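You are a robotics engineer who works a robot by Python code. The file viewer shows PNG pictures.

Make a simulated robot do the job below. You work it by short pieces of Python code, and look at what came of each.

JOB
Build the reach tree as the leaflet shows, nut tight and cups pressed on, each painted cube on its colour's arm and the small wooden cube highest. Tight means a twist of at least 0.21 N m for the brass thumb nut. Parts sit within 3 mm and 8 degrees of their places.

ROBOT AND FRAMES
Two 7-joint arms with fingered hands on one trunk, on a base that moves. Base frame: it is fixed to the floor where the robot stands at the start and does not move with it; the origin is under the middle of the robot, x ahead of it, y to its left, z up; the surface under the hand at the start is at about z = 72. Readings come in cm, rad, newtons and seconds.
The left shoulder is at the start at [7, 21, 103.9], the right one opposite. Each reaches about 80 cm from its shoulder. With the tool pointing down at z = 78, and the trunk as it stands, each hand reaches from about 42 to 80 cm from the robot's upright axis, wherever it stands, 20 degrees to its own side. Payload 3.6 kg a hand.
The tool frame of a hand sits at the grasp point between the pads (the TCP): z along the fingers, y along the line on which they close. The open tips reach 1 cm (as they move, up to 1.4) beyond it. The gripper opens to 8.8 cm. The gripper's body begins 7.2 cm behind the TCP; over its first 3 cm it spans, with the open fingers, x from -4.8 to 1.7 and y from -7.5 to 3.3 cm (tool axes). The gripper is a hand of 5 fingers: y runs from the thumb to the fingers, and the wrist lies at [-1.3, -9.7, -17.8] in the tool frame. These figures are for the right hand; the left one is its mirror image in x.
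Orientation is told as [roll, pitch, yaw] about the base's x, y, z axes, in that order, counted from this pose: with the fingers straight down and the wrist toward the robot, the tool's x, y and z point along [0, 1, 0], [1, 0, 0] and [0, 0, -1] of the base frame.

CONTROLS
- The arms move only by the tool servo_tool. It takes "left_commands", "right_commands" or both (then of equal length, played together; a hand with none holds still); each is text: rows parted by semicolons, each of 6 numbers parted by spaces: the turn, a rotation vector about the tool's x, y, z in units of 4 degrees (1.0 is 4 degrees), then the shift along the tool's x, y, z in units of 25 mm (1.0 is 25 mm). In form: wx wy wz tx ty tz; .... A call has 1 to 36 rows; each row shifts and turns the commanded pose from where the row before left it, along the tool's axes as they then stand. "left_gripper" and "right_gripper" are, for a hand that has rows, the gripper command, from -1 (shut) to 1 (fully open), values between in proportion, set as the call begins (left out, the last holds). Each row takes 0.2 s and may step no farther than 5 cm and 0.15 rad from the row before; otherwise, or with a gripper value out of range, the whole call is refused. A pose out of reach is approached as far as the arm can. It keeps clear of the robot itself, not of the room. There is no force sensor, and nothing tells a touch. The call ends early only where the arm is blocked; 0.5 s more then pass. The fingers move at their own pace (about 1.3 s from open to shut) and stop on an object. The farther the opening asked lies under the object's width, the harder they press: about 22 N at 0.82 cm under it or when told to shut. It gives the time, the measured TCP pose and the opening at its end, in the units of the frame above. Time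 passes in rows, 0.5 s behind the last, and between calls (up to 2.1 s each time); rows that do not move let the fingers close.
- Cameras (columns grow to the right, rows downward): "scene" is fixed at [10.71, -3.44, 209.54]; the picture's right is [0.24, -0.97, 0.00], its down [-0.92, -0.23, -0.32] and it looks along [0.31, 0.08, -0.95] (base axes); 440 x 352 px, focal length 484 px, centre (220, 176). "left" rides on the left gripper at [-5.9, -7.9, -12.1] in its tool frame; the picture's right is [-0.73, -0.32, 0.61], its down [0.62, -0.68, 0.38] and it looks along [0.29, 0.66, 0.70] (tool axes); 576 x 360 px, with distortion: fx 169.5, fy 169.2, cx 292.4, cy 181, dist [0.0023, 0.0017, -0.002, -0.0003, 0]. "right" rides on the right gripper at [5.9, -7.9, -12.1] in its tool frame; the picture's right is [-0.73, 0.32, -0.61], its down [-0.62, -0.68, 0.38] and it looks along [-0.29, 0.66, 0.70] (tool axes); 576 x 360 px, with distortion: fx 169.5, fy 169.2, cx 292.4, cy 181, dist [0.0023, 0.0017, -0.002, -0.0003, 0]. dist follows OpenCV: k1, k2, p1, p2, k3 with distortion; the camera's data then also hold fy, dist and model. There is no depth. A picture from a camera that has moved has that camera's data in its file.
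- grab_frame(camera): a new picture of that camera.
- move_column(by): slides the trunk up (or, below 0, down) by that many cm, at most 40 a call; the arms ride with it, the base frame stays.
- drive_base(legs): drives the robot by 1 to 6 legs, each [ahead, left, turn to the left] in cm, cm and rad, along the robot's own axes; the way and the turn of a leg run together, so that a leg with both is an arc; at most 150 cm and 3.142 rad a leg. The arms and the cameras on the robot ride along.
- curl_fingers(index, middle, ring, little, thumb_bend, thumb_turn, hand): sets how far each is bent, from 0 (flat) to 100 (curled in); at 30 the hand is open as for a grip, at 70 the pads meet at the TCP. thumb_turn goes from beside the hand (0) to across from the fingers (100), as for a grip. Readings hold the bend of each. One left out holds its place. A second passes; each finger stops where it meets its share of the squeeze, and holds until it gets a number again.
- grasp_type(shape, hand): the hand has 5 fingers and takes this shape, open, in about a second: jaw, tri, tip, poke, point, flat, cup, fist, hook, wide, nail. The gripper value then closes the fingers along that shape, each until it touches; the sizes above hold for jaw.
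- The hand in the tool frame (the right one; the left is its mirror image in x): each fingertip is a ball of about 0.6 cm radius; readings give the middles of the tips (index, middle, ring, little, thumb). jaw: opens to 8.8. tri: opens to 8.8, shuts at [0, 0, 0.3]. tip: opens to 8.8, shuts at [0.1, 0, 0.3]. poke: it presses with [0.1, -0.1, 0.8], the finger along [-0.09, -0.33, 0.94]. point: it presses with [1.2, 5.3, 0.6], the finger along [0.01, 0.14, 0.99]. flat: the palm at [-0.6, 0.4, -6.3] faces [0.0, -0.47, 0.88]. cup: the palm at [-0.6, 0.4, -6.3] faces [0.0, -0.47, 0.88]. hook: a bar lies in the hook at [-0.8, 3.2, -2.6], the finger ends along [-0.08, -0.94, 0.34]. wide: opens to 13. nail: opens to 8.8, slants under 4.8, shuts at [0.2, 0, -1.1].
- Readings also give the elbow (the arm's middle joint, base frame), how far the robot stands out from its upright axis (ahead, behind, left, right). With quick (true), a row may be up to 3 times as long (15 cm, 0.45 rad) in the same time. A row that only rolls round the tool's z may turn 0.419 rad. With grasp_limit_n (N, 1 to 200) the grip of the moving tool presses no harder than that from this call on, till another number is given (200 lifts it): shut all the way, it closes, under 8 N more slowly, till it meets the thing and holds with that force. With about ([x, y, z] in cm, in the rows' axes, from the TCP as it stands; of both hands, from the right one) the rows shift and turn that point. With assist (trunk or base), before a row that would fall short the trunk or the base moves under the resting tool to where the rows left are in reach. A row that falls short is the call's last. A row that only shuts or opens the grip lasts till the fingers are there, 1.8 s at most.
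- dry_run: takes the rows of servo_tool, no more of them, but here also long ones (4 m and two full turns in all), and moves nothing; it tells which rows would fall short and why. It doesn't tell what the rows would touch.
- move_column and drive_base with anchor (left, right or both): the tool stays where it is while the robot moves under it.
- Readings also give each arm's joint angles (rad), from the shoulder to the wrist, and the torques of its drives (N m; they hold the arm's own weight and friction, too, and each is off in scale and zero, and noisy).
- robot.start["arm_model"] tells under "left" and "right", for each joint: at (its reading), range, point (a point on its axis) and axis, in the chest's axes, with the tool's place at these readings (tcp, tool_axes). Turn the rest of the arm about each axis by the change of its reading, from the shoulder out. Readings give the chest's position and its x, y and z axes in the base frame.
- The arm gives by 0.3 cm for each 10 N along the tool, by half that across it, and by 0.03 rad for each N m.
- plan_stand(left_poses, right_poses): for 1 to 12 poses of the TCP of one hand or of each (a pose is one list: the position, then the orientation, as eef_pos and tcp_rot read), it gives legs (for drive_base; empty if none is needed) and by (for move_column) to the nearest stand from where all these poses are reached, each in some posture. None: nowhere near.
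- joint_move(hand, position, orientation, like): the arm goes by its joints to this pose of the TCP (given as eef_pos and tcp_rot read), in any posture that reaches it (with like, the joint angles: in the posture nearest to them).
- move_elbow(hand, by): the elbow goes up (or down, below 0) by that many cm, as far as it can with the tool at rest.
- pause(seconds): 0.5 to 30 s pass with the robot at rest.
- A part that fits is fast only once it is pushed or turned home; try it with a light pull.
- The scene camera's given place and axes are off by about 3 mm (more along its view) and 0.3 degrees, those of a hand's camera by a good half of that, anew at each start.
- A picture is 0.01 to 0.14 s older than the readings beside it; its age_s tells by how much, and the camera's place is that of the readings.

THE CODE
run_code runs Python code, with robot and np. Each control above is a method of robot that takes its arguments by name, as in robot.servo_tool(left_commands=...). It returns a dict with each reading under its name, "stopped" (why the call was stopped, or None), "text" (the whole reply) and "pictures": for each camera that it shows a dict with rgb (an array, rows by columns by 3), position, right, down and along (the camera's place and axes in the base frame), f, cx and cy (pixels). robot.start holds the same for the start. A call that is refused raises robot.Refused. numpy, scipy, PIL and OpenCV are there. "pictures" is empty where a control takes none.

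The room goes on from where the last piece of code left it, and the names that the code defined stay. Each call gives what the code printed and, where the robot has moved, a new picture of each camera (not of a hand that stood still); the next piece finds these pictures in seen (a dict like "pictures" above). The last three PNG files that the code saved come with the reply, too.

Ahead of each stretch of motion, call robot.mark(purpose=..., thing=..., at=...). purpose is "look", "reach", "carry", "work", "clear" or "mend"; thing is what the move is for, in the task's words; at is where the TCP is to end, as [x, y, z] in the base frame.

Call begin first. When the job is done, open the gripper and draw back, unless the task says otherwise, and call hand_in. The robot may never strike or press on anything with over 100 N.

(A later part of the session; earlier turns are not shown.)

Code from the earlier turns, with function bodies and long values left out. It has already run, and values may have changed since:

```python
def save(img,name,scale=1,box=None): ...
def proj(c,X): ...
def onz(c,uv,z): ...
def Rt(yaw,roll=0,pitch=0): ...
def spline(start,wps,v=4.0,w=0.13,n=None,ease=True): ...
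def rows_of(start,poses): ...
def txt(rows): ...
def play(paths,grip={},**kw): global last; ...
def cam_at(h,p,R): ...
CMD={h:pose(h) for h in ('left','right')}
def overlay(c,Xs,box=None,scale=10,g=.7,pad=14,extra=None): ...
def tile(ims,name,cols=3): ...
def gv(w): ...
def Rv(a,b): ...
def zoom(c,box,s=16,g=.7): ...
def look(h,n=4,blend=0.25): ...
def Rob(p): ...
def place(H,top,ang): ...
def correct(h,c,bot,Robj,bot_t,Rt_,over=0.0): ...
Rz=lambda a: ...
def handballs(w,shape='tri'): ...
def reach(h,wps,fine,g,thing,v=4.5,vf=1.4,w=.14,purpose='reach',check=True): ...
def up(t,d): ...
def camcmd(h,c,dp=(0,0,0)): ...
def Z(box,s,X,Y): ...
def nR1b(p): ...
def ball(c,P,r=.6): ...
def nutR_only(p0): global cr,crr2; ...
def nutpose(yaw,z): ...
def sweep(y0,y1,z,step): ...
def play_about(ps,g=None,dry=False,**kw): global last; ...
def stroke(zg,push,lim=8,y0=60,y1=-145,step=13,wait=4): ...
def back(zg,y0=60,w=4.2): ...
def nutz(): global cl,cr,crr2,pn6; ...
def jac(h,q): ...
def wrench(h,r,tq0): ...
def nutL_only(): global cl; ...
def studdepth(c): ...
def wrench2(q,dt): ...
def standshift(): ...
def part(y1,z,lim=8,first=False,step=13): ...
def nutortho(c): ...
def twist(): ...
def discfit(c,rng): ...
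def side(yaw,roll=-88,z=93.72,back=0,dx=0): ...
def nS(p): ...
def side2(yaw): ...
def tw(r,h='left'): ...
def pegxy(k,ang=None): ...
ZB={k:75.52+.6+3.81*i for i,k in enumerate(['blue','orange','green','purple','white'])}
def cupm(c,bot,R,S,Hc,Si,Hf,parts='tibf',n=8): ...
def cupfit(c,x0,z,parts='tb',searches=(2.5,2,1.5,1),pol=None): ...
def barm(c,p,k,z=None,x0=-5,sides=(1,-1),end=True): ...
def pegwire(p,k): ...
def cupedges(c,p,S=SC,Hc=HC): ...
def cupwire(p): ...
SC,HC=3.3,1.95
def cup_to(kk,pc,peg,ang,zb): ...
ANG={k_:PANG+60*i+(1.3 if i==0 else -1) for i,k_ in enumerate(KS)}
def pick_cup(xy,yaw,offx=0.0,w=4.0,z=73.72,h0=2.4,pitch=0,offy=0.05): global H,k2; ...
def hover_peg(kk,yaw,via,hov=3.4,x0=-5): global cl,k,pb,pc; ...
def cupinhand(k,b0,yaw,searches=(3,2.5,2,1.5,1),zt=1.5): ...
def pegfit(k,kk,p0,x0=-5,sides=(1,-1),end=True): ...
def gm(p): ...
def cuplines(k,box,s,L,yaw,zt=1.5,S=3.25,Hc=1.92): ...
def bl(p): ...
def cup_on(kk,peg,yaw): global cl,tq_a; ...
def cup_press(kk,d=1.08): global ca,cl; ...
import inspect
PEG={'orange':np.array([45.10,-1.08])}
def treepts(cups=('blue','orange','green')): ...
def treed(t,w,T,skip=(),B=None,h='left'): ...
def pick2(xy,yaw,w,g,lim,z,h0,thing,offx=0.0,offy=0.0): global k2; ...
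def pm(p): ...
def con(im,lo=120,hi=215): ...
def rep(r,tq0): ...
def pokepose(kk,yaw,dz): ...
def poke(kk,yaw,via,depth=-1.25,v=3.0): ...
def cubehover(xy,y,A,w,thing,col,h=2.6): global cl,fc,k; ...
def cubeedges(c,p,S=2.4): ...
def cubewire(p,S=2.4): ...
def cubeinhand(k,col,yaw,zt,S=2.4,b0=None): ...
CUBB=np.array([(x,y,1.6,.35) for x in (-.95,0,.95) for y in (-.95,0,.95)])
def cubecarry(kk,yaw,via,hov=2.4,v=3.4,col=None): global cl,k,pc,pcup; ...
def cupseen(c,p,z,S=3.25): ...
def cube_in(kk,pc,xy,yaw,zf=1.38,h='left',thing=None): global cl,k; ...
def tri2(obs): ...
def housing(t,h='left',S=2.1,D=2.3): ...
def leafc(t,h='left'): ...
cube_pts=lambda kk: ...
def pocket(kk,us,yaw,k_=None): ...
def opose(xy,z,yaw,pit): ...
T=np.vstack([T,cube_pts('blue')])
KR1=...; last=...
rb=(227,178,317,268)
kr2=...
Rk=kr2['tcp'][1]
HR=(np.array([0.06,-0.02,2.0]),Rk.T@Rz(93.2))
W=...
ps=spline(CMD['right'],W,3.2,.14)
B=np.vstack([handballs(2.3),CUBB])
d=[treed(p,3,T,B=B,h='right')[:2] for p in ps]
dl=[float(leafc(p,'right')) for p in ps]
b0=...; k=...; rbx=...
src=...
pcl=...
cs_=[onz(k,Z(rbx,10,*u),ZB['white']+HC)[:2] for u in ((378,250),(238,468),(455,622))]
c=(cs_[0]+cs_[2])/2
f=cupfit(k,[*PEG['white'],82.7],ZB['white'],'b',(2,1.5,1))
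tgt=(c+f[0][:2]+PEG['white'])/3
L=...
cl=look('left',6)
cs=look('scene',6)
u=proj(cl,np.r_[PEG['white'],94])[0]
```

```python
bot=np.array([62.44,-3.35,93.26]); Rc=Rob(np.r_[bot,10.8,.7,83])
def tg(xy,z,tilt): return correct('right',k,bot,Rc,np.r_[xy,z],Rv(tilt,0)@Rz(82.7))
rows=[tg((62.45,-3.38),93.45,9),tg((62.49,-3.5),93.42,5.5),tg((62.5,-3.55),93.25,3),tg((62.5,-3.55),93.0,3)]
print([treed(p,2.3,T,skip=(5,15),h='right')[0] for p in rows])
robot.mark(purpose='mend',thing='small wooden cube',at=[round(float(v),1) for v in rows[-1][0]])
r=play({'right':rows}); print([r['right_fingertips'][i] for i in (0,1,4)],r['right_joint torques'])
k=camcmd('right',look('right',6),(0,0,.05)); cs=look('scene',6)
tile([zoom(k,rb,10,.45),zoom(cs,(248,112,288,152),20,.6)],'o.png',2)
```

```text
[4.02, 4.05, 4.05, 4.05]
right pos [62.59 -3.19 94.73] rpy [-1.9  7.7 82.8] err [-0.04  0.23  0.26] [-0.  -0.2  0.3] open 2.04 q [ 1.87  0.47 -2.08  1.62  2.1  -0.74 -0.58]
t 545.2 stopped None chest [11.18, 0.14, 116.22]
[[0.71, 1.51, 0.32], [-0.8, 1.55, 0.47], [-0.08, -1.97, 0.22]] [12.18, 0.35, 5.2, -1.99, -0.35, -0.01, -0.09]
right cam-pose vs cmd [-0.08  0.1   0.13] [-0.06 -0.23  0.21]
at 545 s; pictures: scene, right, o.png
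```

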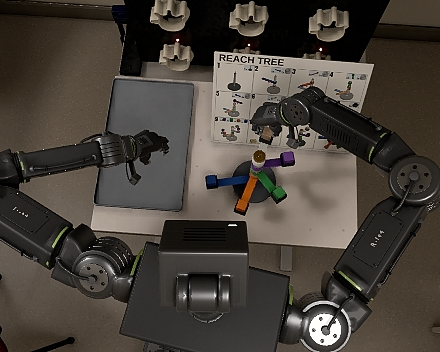

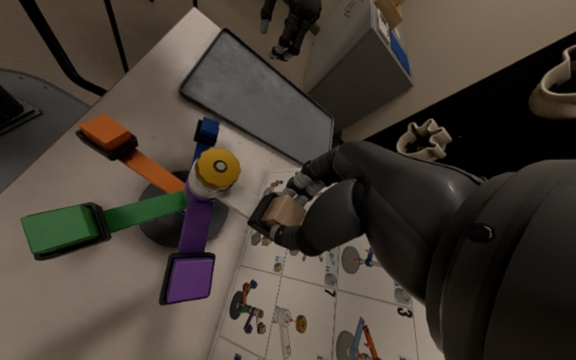

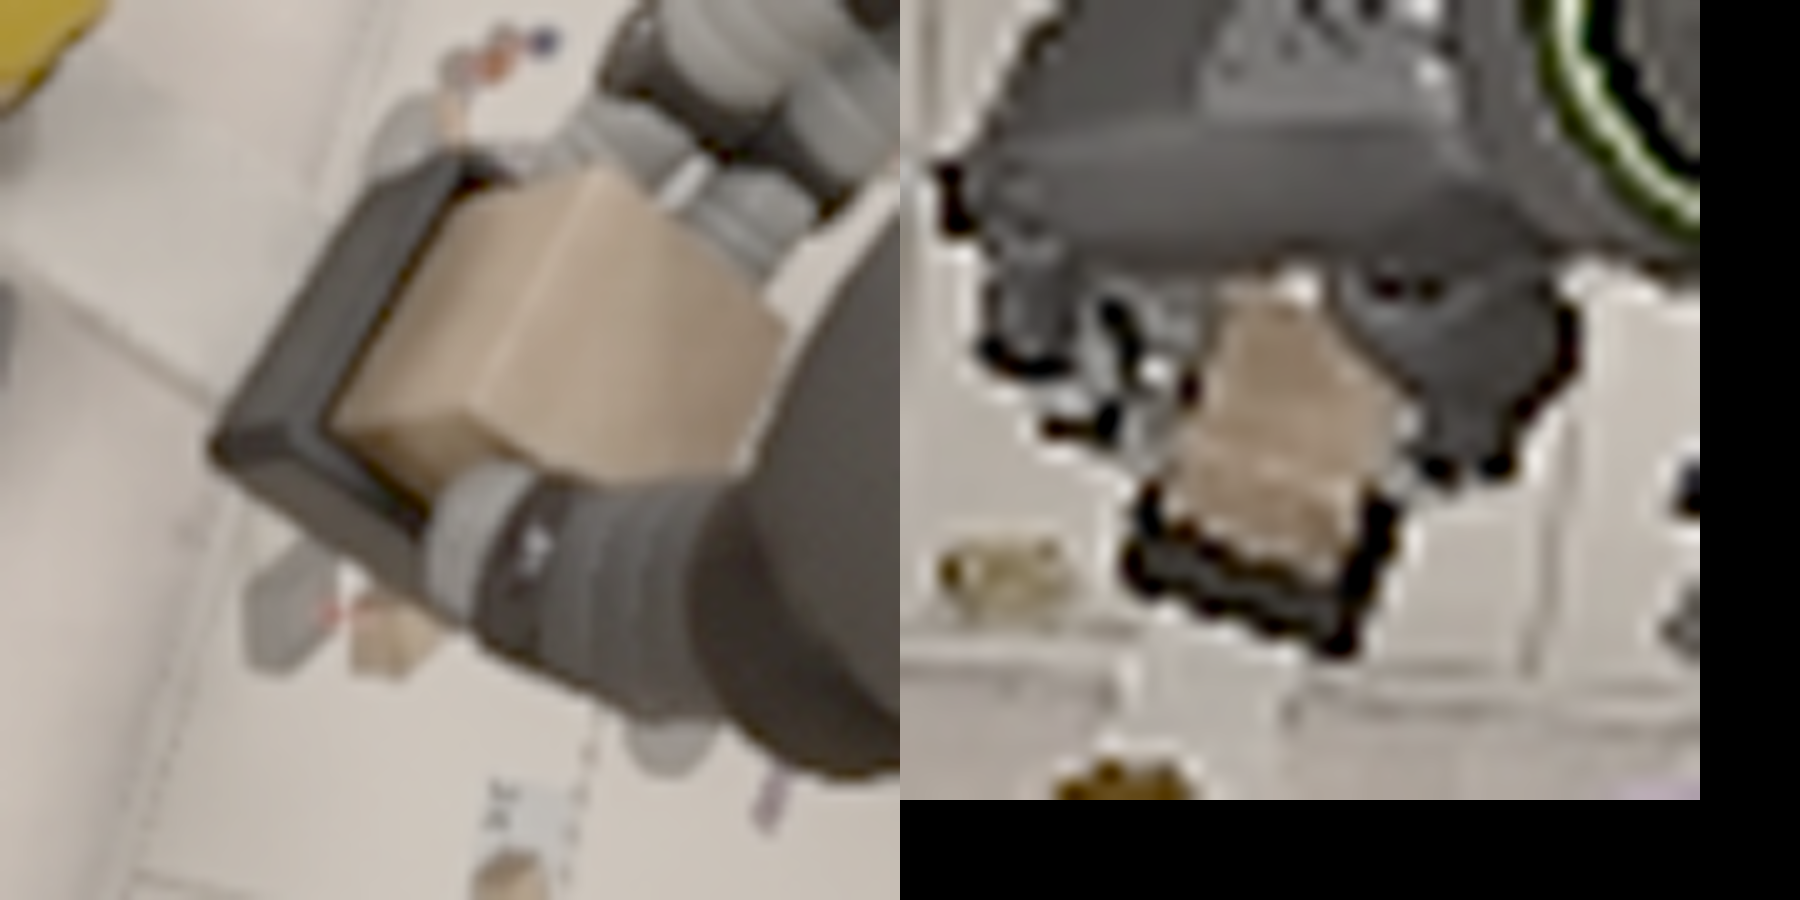

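```python
t0=CMD['right']; robot.mark(purpose='clear',thing='small wooden cube',at=[round(float(v),1) for v in up(t0,.15)[0]])
r=play({'right':[up(t0,.15)]*3},{'right':gv(3.8)}); print([r['right_fingertips'][i] for i in (0,1,4)])
k=camcmd('right',look('right',6),(0,0,.05)); KWC=k
tile([zoom(k,rb,10,.45),overlay(k,np.vstack([cubewire(np.r_[62.5,-3.56,ZB['white']+1.42,0,0,82.7])]),scale=10,g=.45,box=rb,extra=cupwire(np.r_[62.5,-3.56,ZB['white'],0,0,82.7]))],'o.png',2)
```

```text
right pos [62.69 -3.27 94.47] rpy [-1.8  7.7 82.5] err [ 0.06  0.15 -0.15] [-0.  -0.2  0. ] open 3.81 q [ 1.87  0.47 -2.08  1.62  2.1  -0.74 -0.58]
t 546.5 stopped None chest [11.15, 0.09, 116.15]
[[0.69, 2.48, 0.26], [-0.74, 2.69, 0.41], [0.02, -2.58, 0.37]]
right cam-pose vs cmd [ 0.08  0.09 -0.07] [-0.21 -0.22  0.14]
at 546 s; pictures: scene, right, o.png
```

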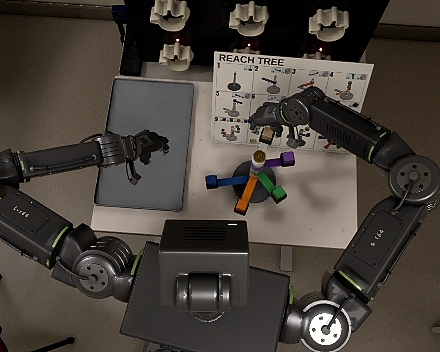

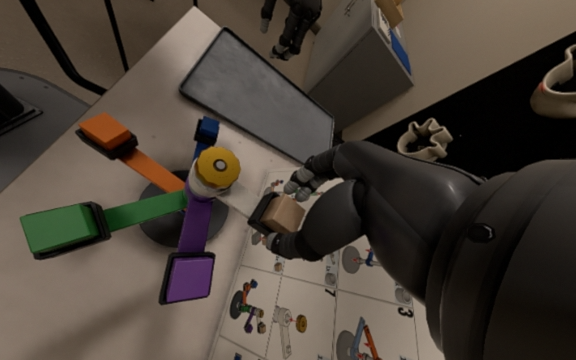

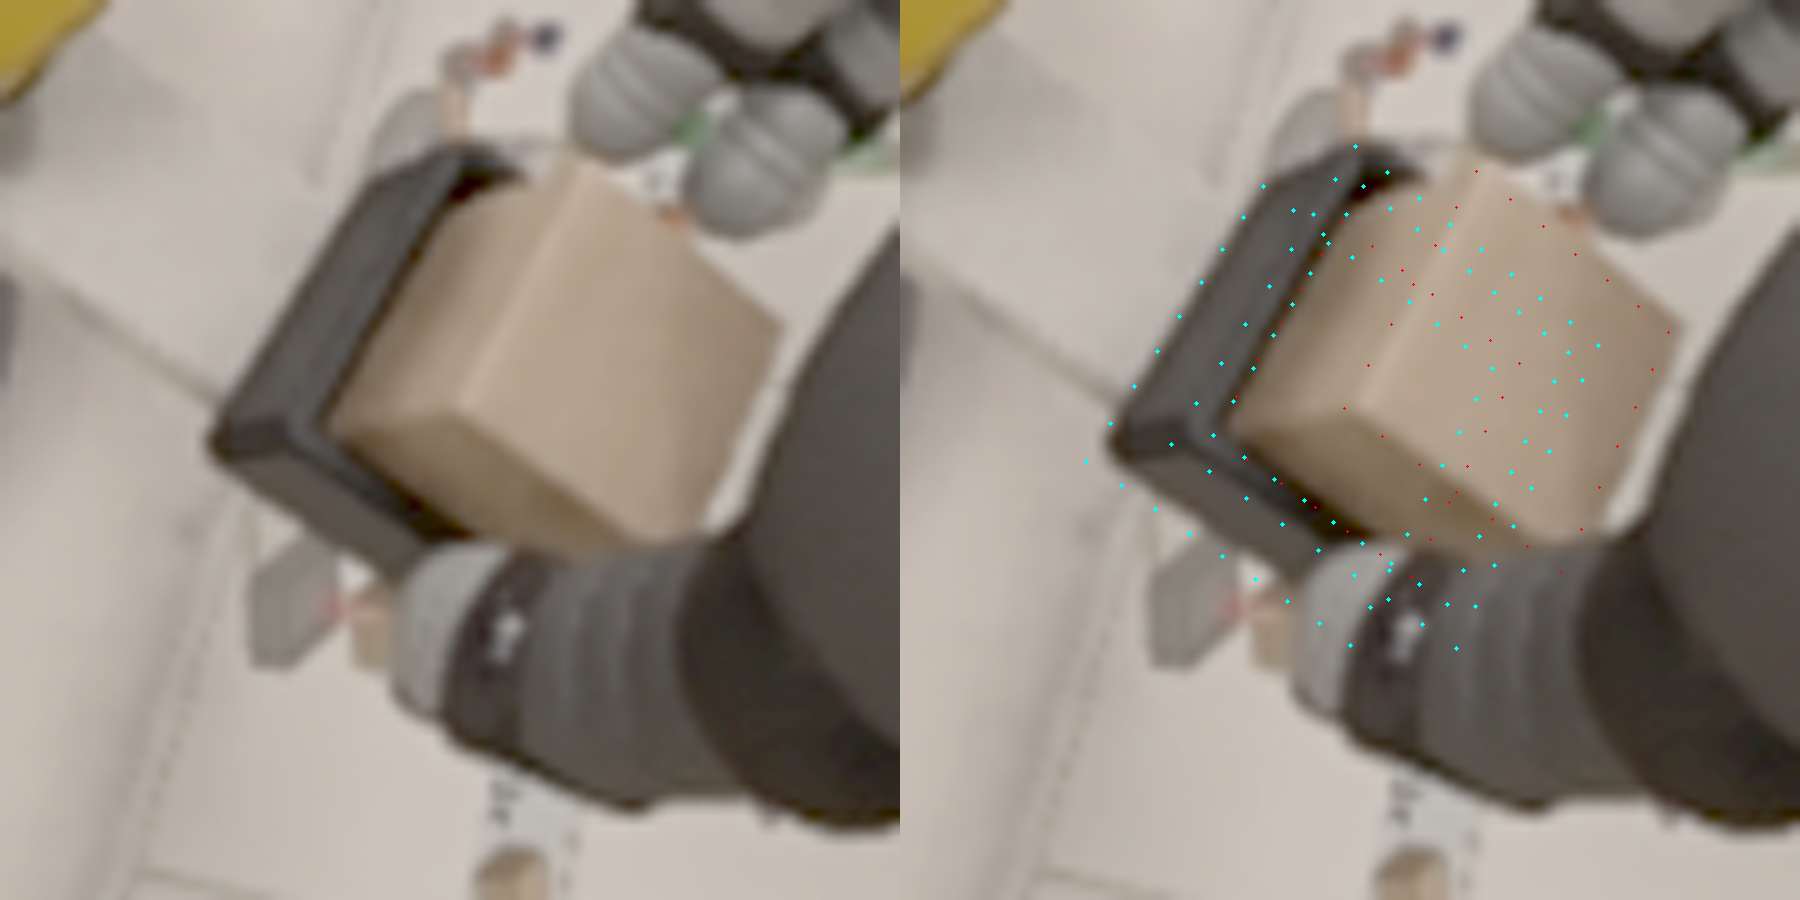

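```python
W=[up(CMD['right'],4.2),(np.array([63.5,-12,100.5]),Rt(82,0)),(np.array([63.,-24,97]),Rt(80,0))]
ps=spline(CMD['right'],W,3.2,.12); print([treed(p,5,T,h='right')[0] for p in ps],min(leafc(p,'right') for p in ps),proj(cam_at('right',*W[-1]),np.array([[*PEG[n],ZB[n]+2] for n in ZB])).round(0).tolist())
tx=robot.dry_run(right_commands=txt(rows_of(CMD['right'],ps)))['text']; print(tx[:60])
if 'every row' in tx:
    robot.mark(purpose='clear',thing='reach tree',at=[round(float(v),1) for v in ps[-1][0]])
    r=play({'right':ps,'left':[CMD['left']]},{'right':1,'left':1})
    cr=look('right',8); cl=look('left',8); cs=look('scene',8)
    save(zoom(cs,(195,110,315,230),9,.65),'o.png'); save(zoom(cr,(100,20,380,220),6,.55),'o2.png'); save(zoom(cl,(280,0,510,170),7,.6),'o3.png')
```

```text
[2.42, 4.6, 5.29, 6.27, 7.58, 7.91, 8.66, 10.23, 11.11] 13.9 [[236.0, 98.0], [193.0, 86.0], [197.0, 115.0], [259.0, 136.0], [297.0, 114.0]]
every row is in reach
right fingertips at the last pose, as 
right pos [ 63.15 -23.92  96.93] rpy [-0.1 -0.4 80.4] err [ 0.15  0.08 -0.07] [ 0.4 -0.1  0.4] open 8.3 q [ 1.85  1.01 -2.    1.58  2.3  -1.02 -1.1 ]
left pos [51.4  24.06 88.92] rpy [  0.   -0.3 -35. ] err [ 0.4   0.06 -0.08] [-0.2 -0.3 -0. ] open 8.75 q [ 2.15  1.36 -2.55  2.33  1.   -0.6   0.56]
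t 548.9 stopped None chest [11.1, -0.01, 115.63]
right cam-pose vs cmd [0.03 0.1  0.01] [ 0.43 -0.04  0.37]
left cam-pose vs cmd [ 0.32  0.11 -0.11] [-0.26 -0.15 -0.15]
at 549 s; pictures: scene, right, left, o.png, o2.png, o3.png
```

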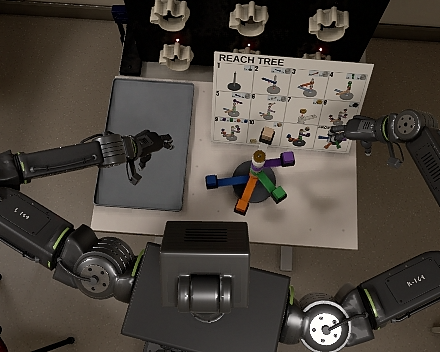

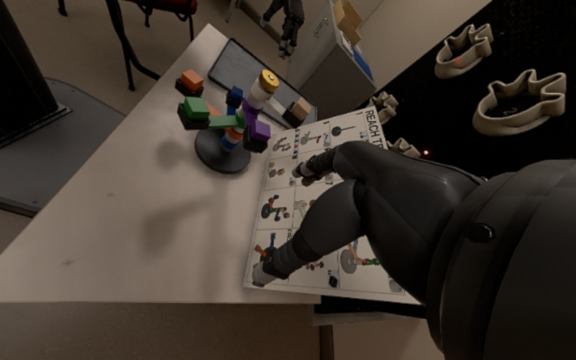

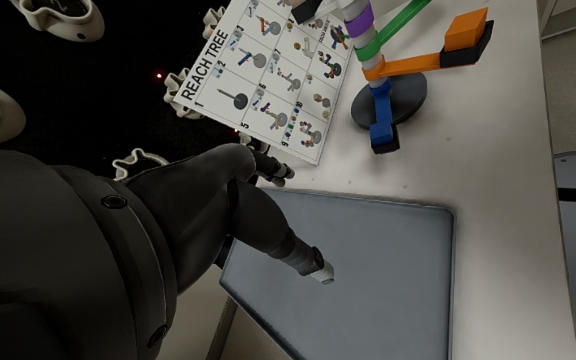

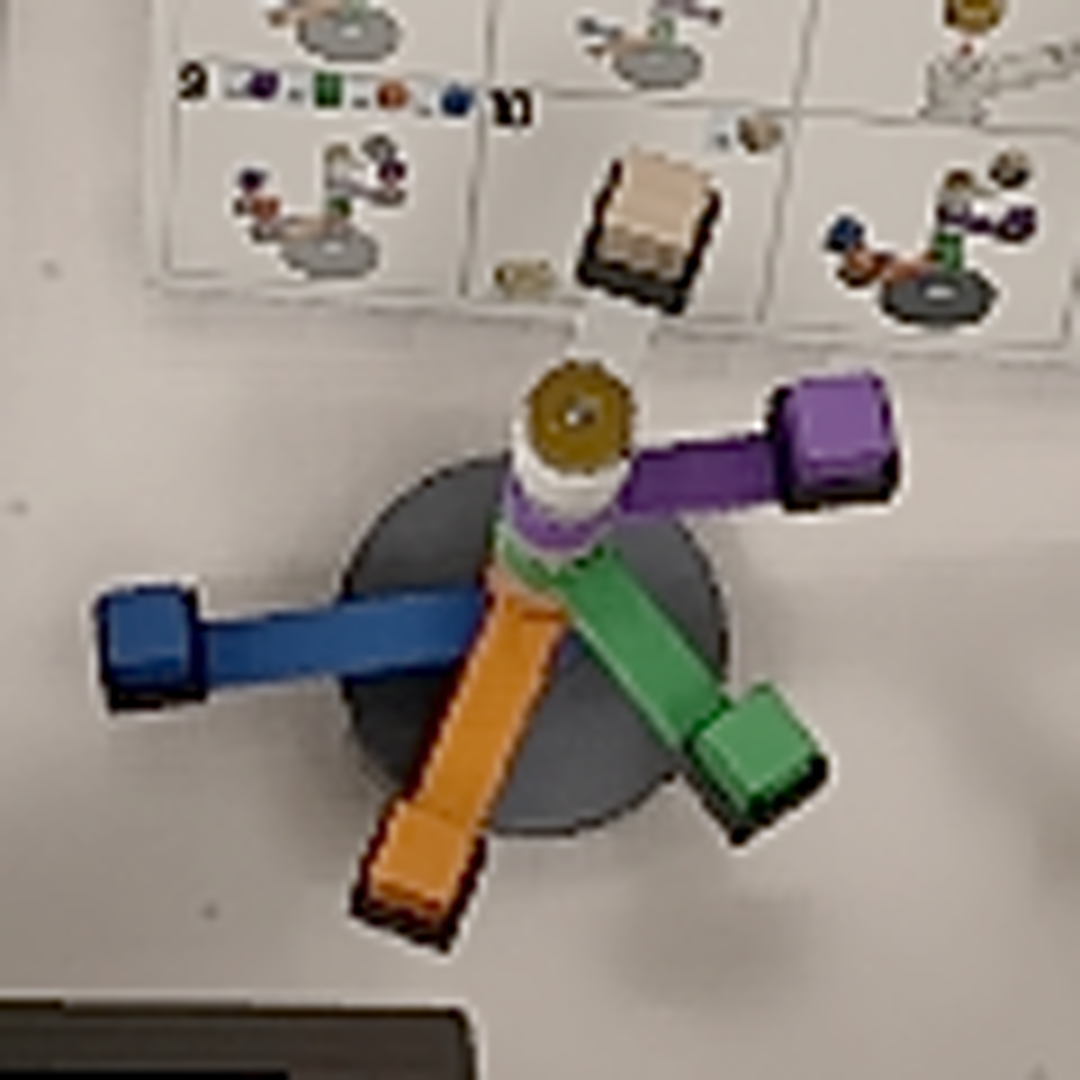

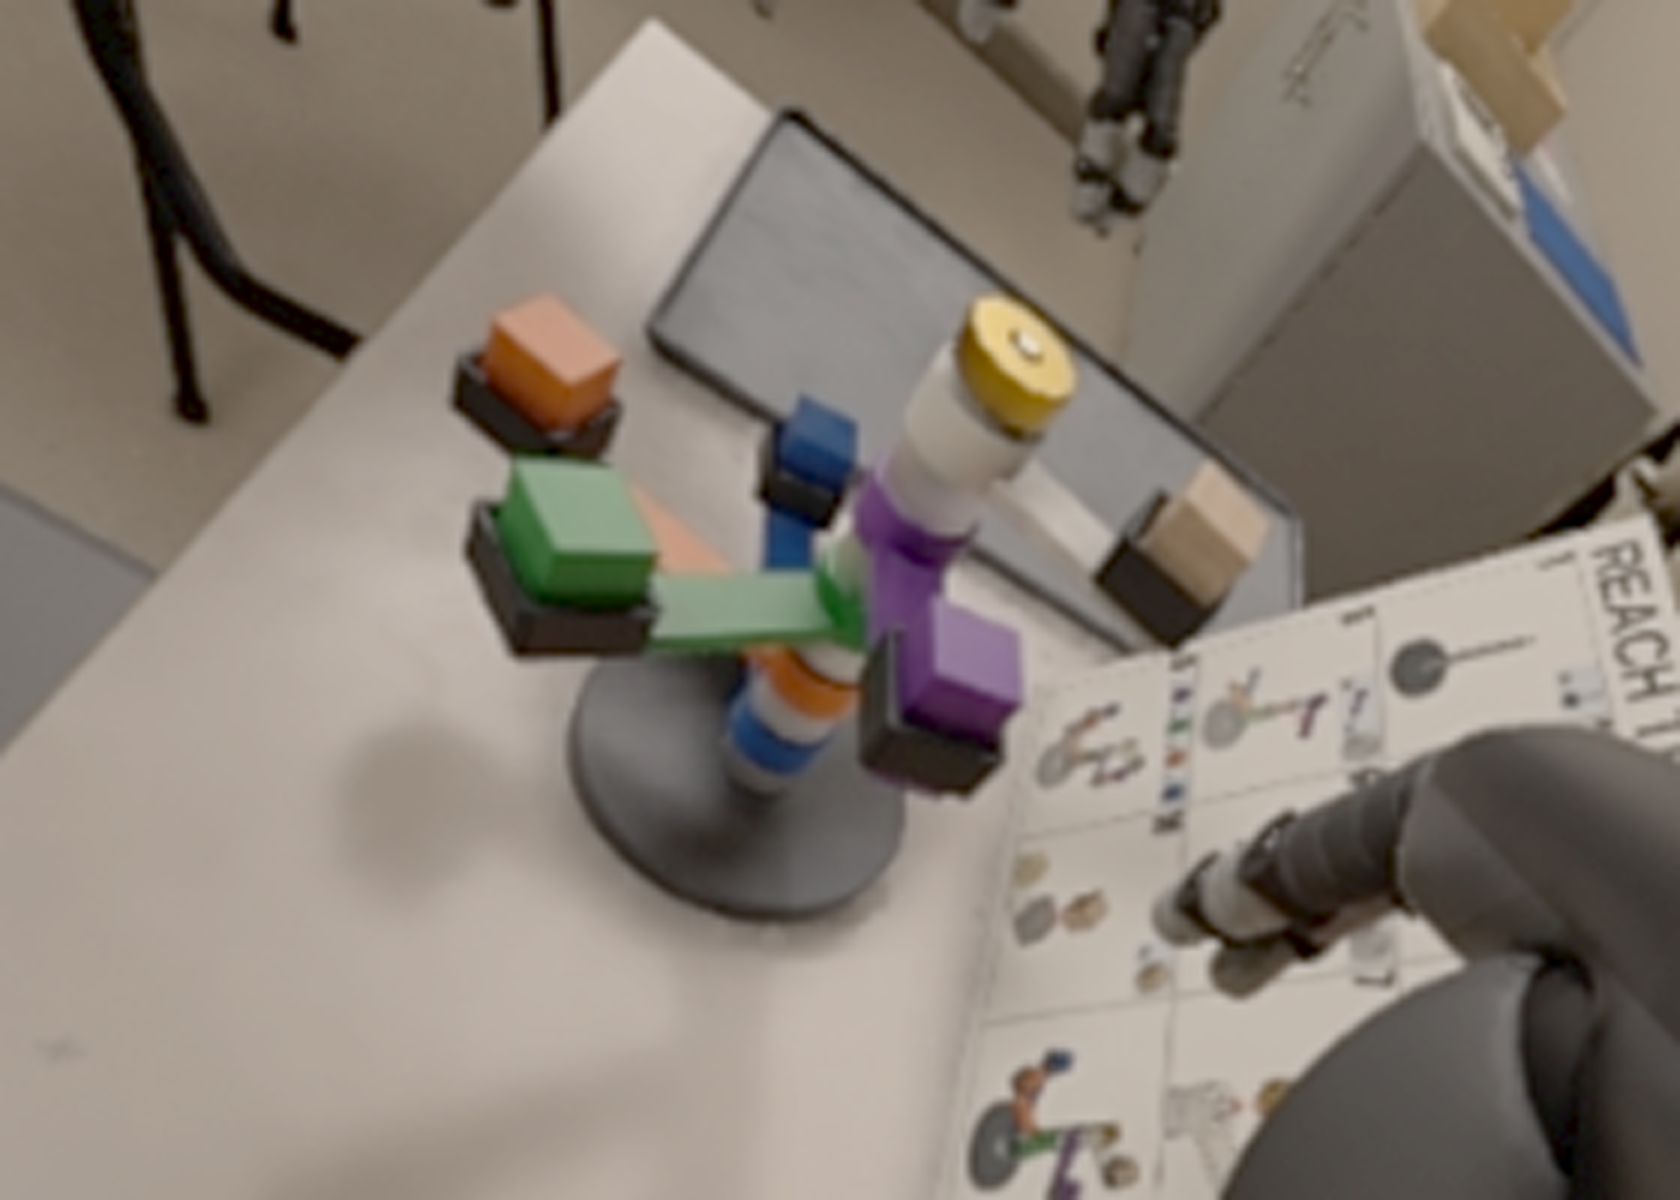

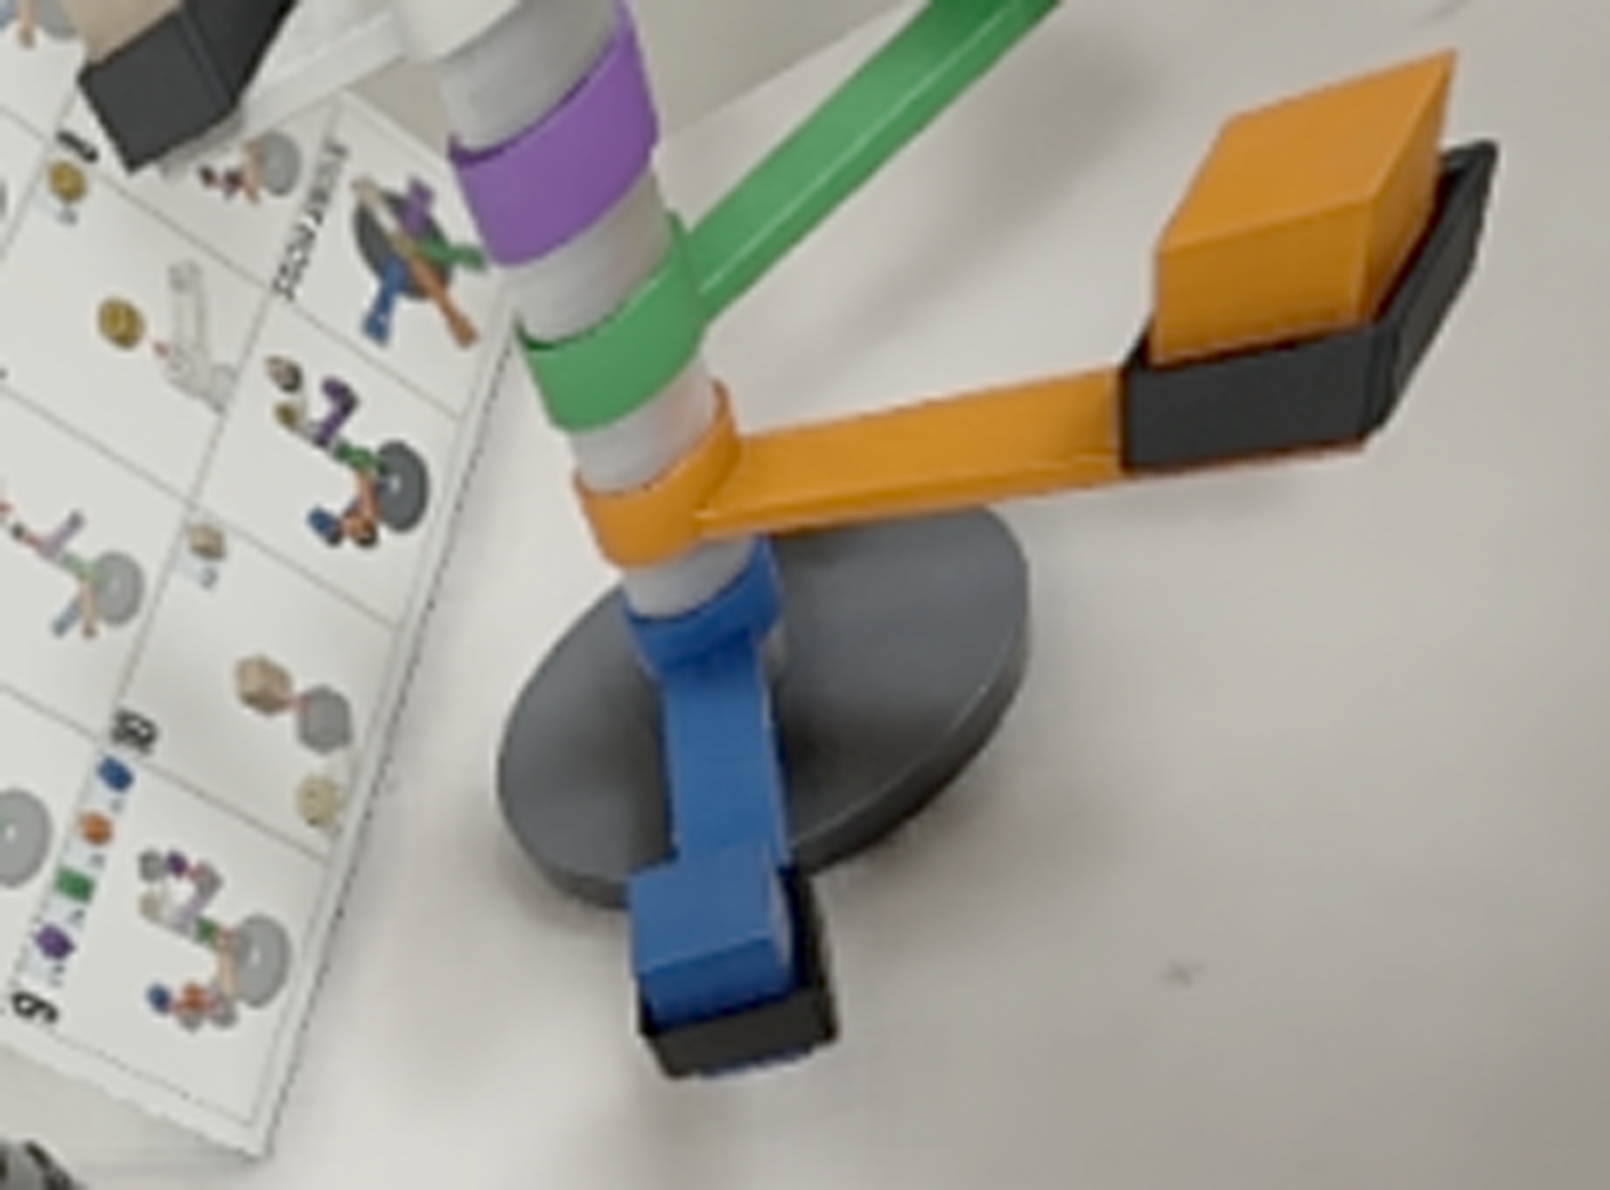

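```python
ims=[]
for n in ZB:
    P_=PEG[n]+([.15,0] if n!='white' else [0,0]); a=ANG[n]
    ims.append(overlay(cr,cubewire(np.r_[P_,ZB[n]+1.42,0,0,a]),scale=12,g=.55,pad=9,extra=cupwire(np.r_[P_,ZB[n],0,0,a])[:36]))
ims.append(zoom(KR1,(290,240,400,360),5,.6))
tile(ims,'o.png',3)
print(last['right_opening'],last['left_opening'])
```

```text
8.3 8.75
at 549 s; pictures: o.png
```

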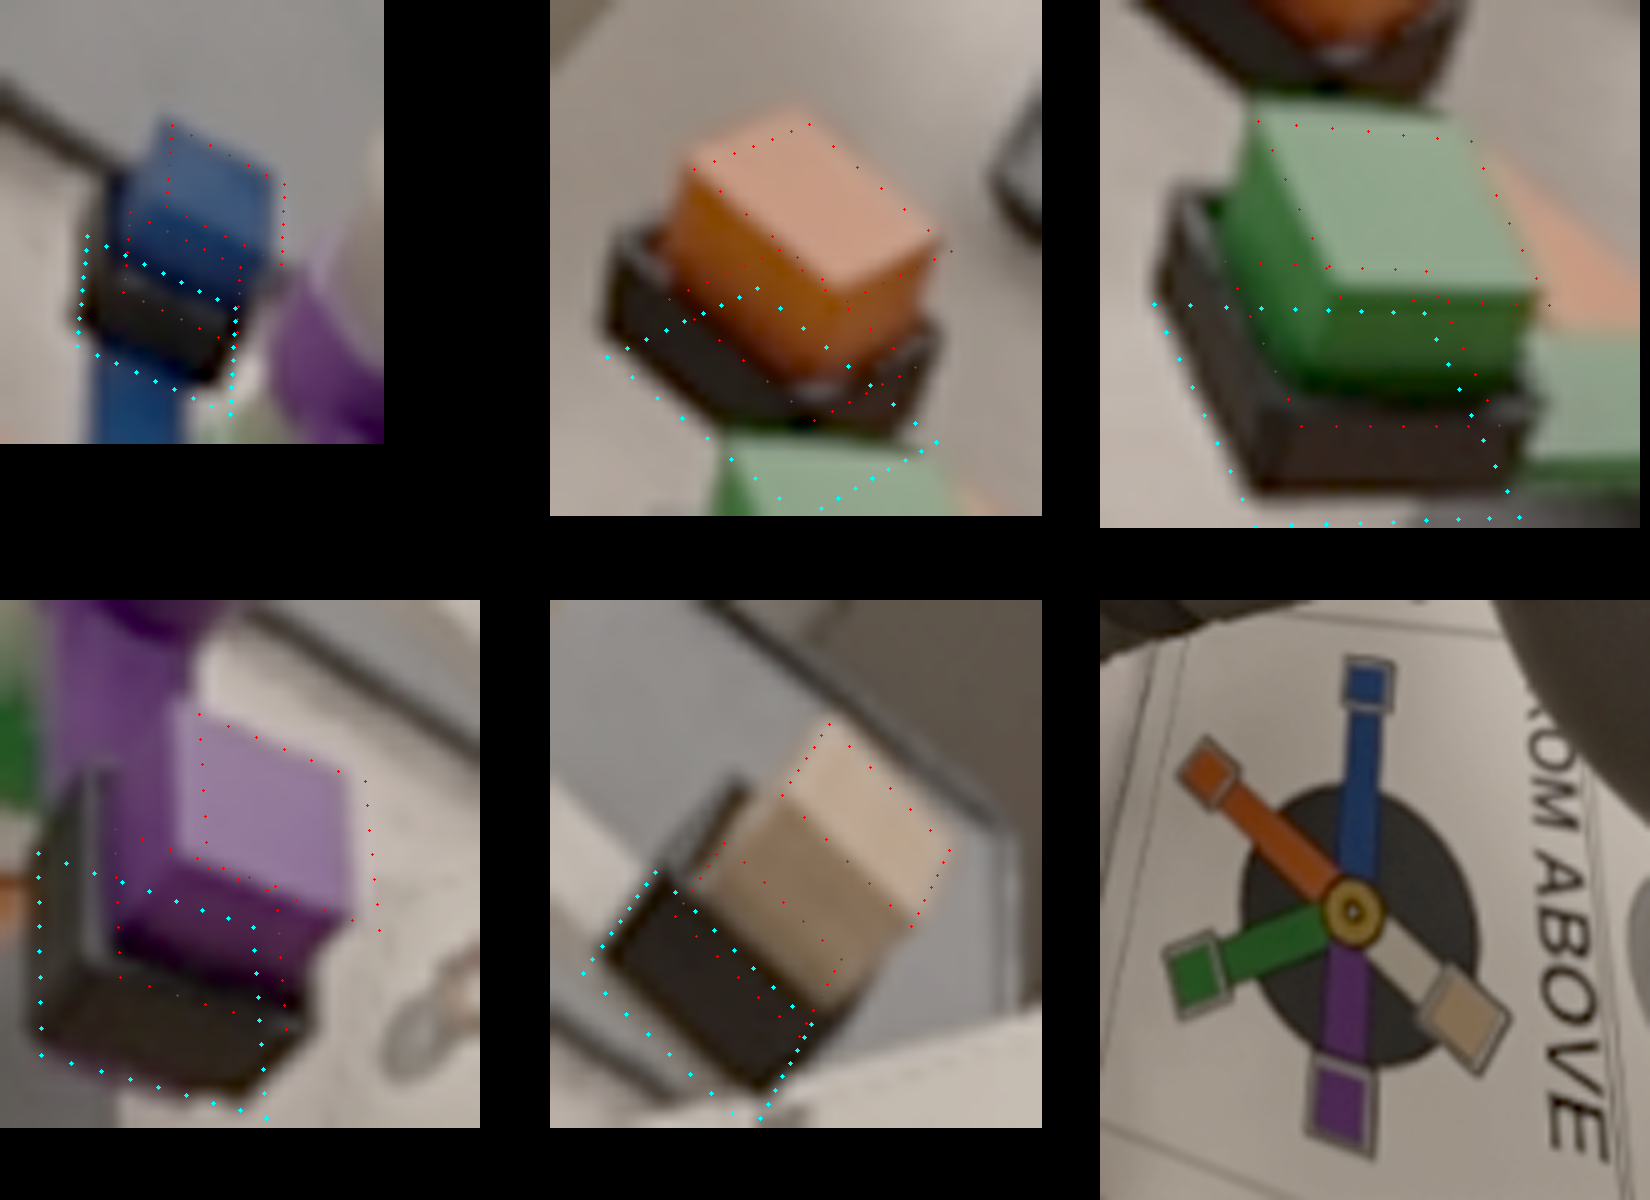

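Request:
hand_in()

```text
Handed in.
```

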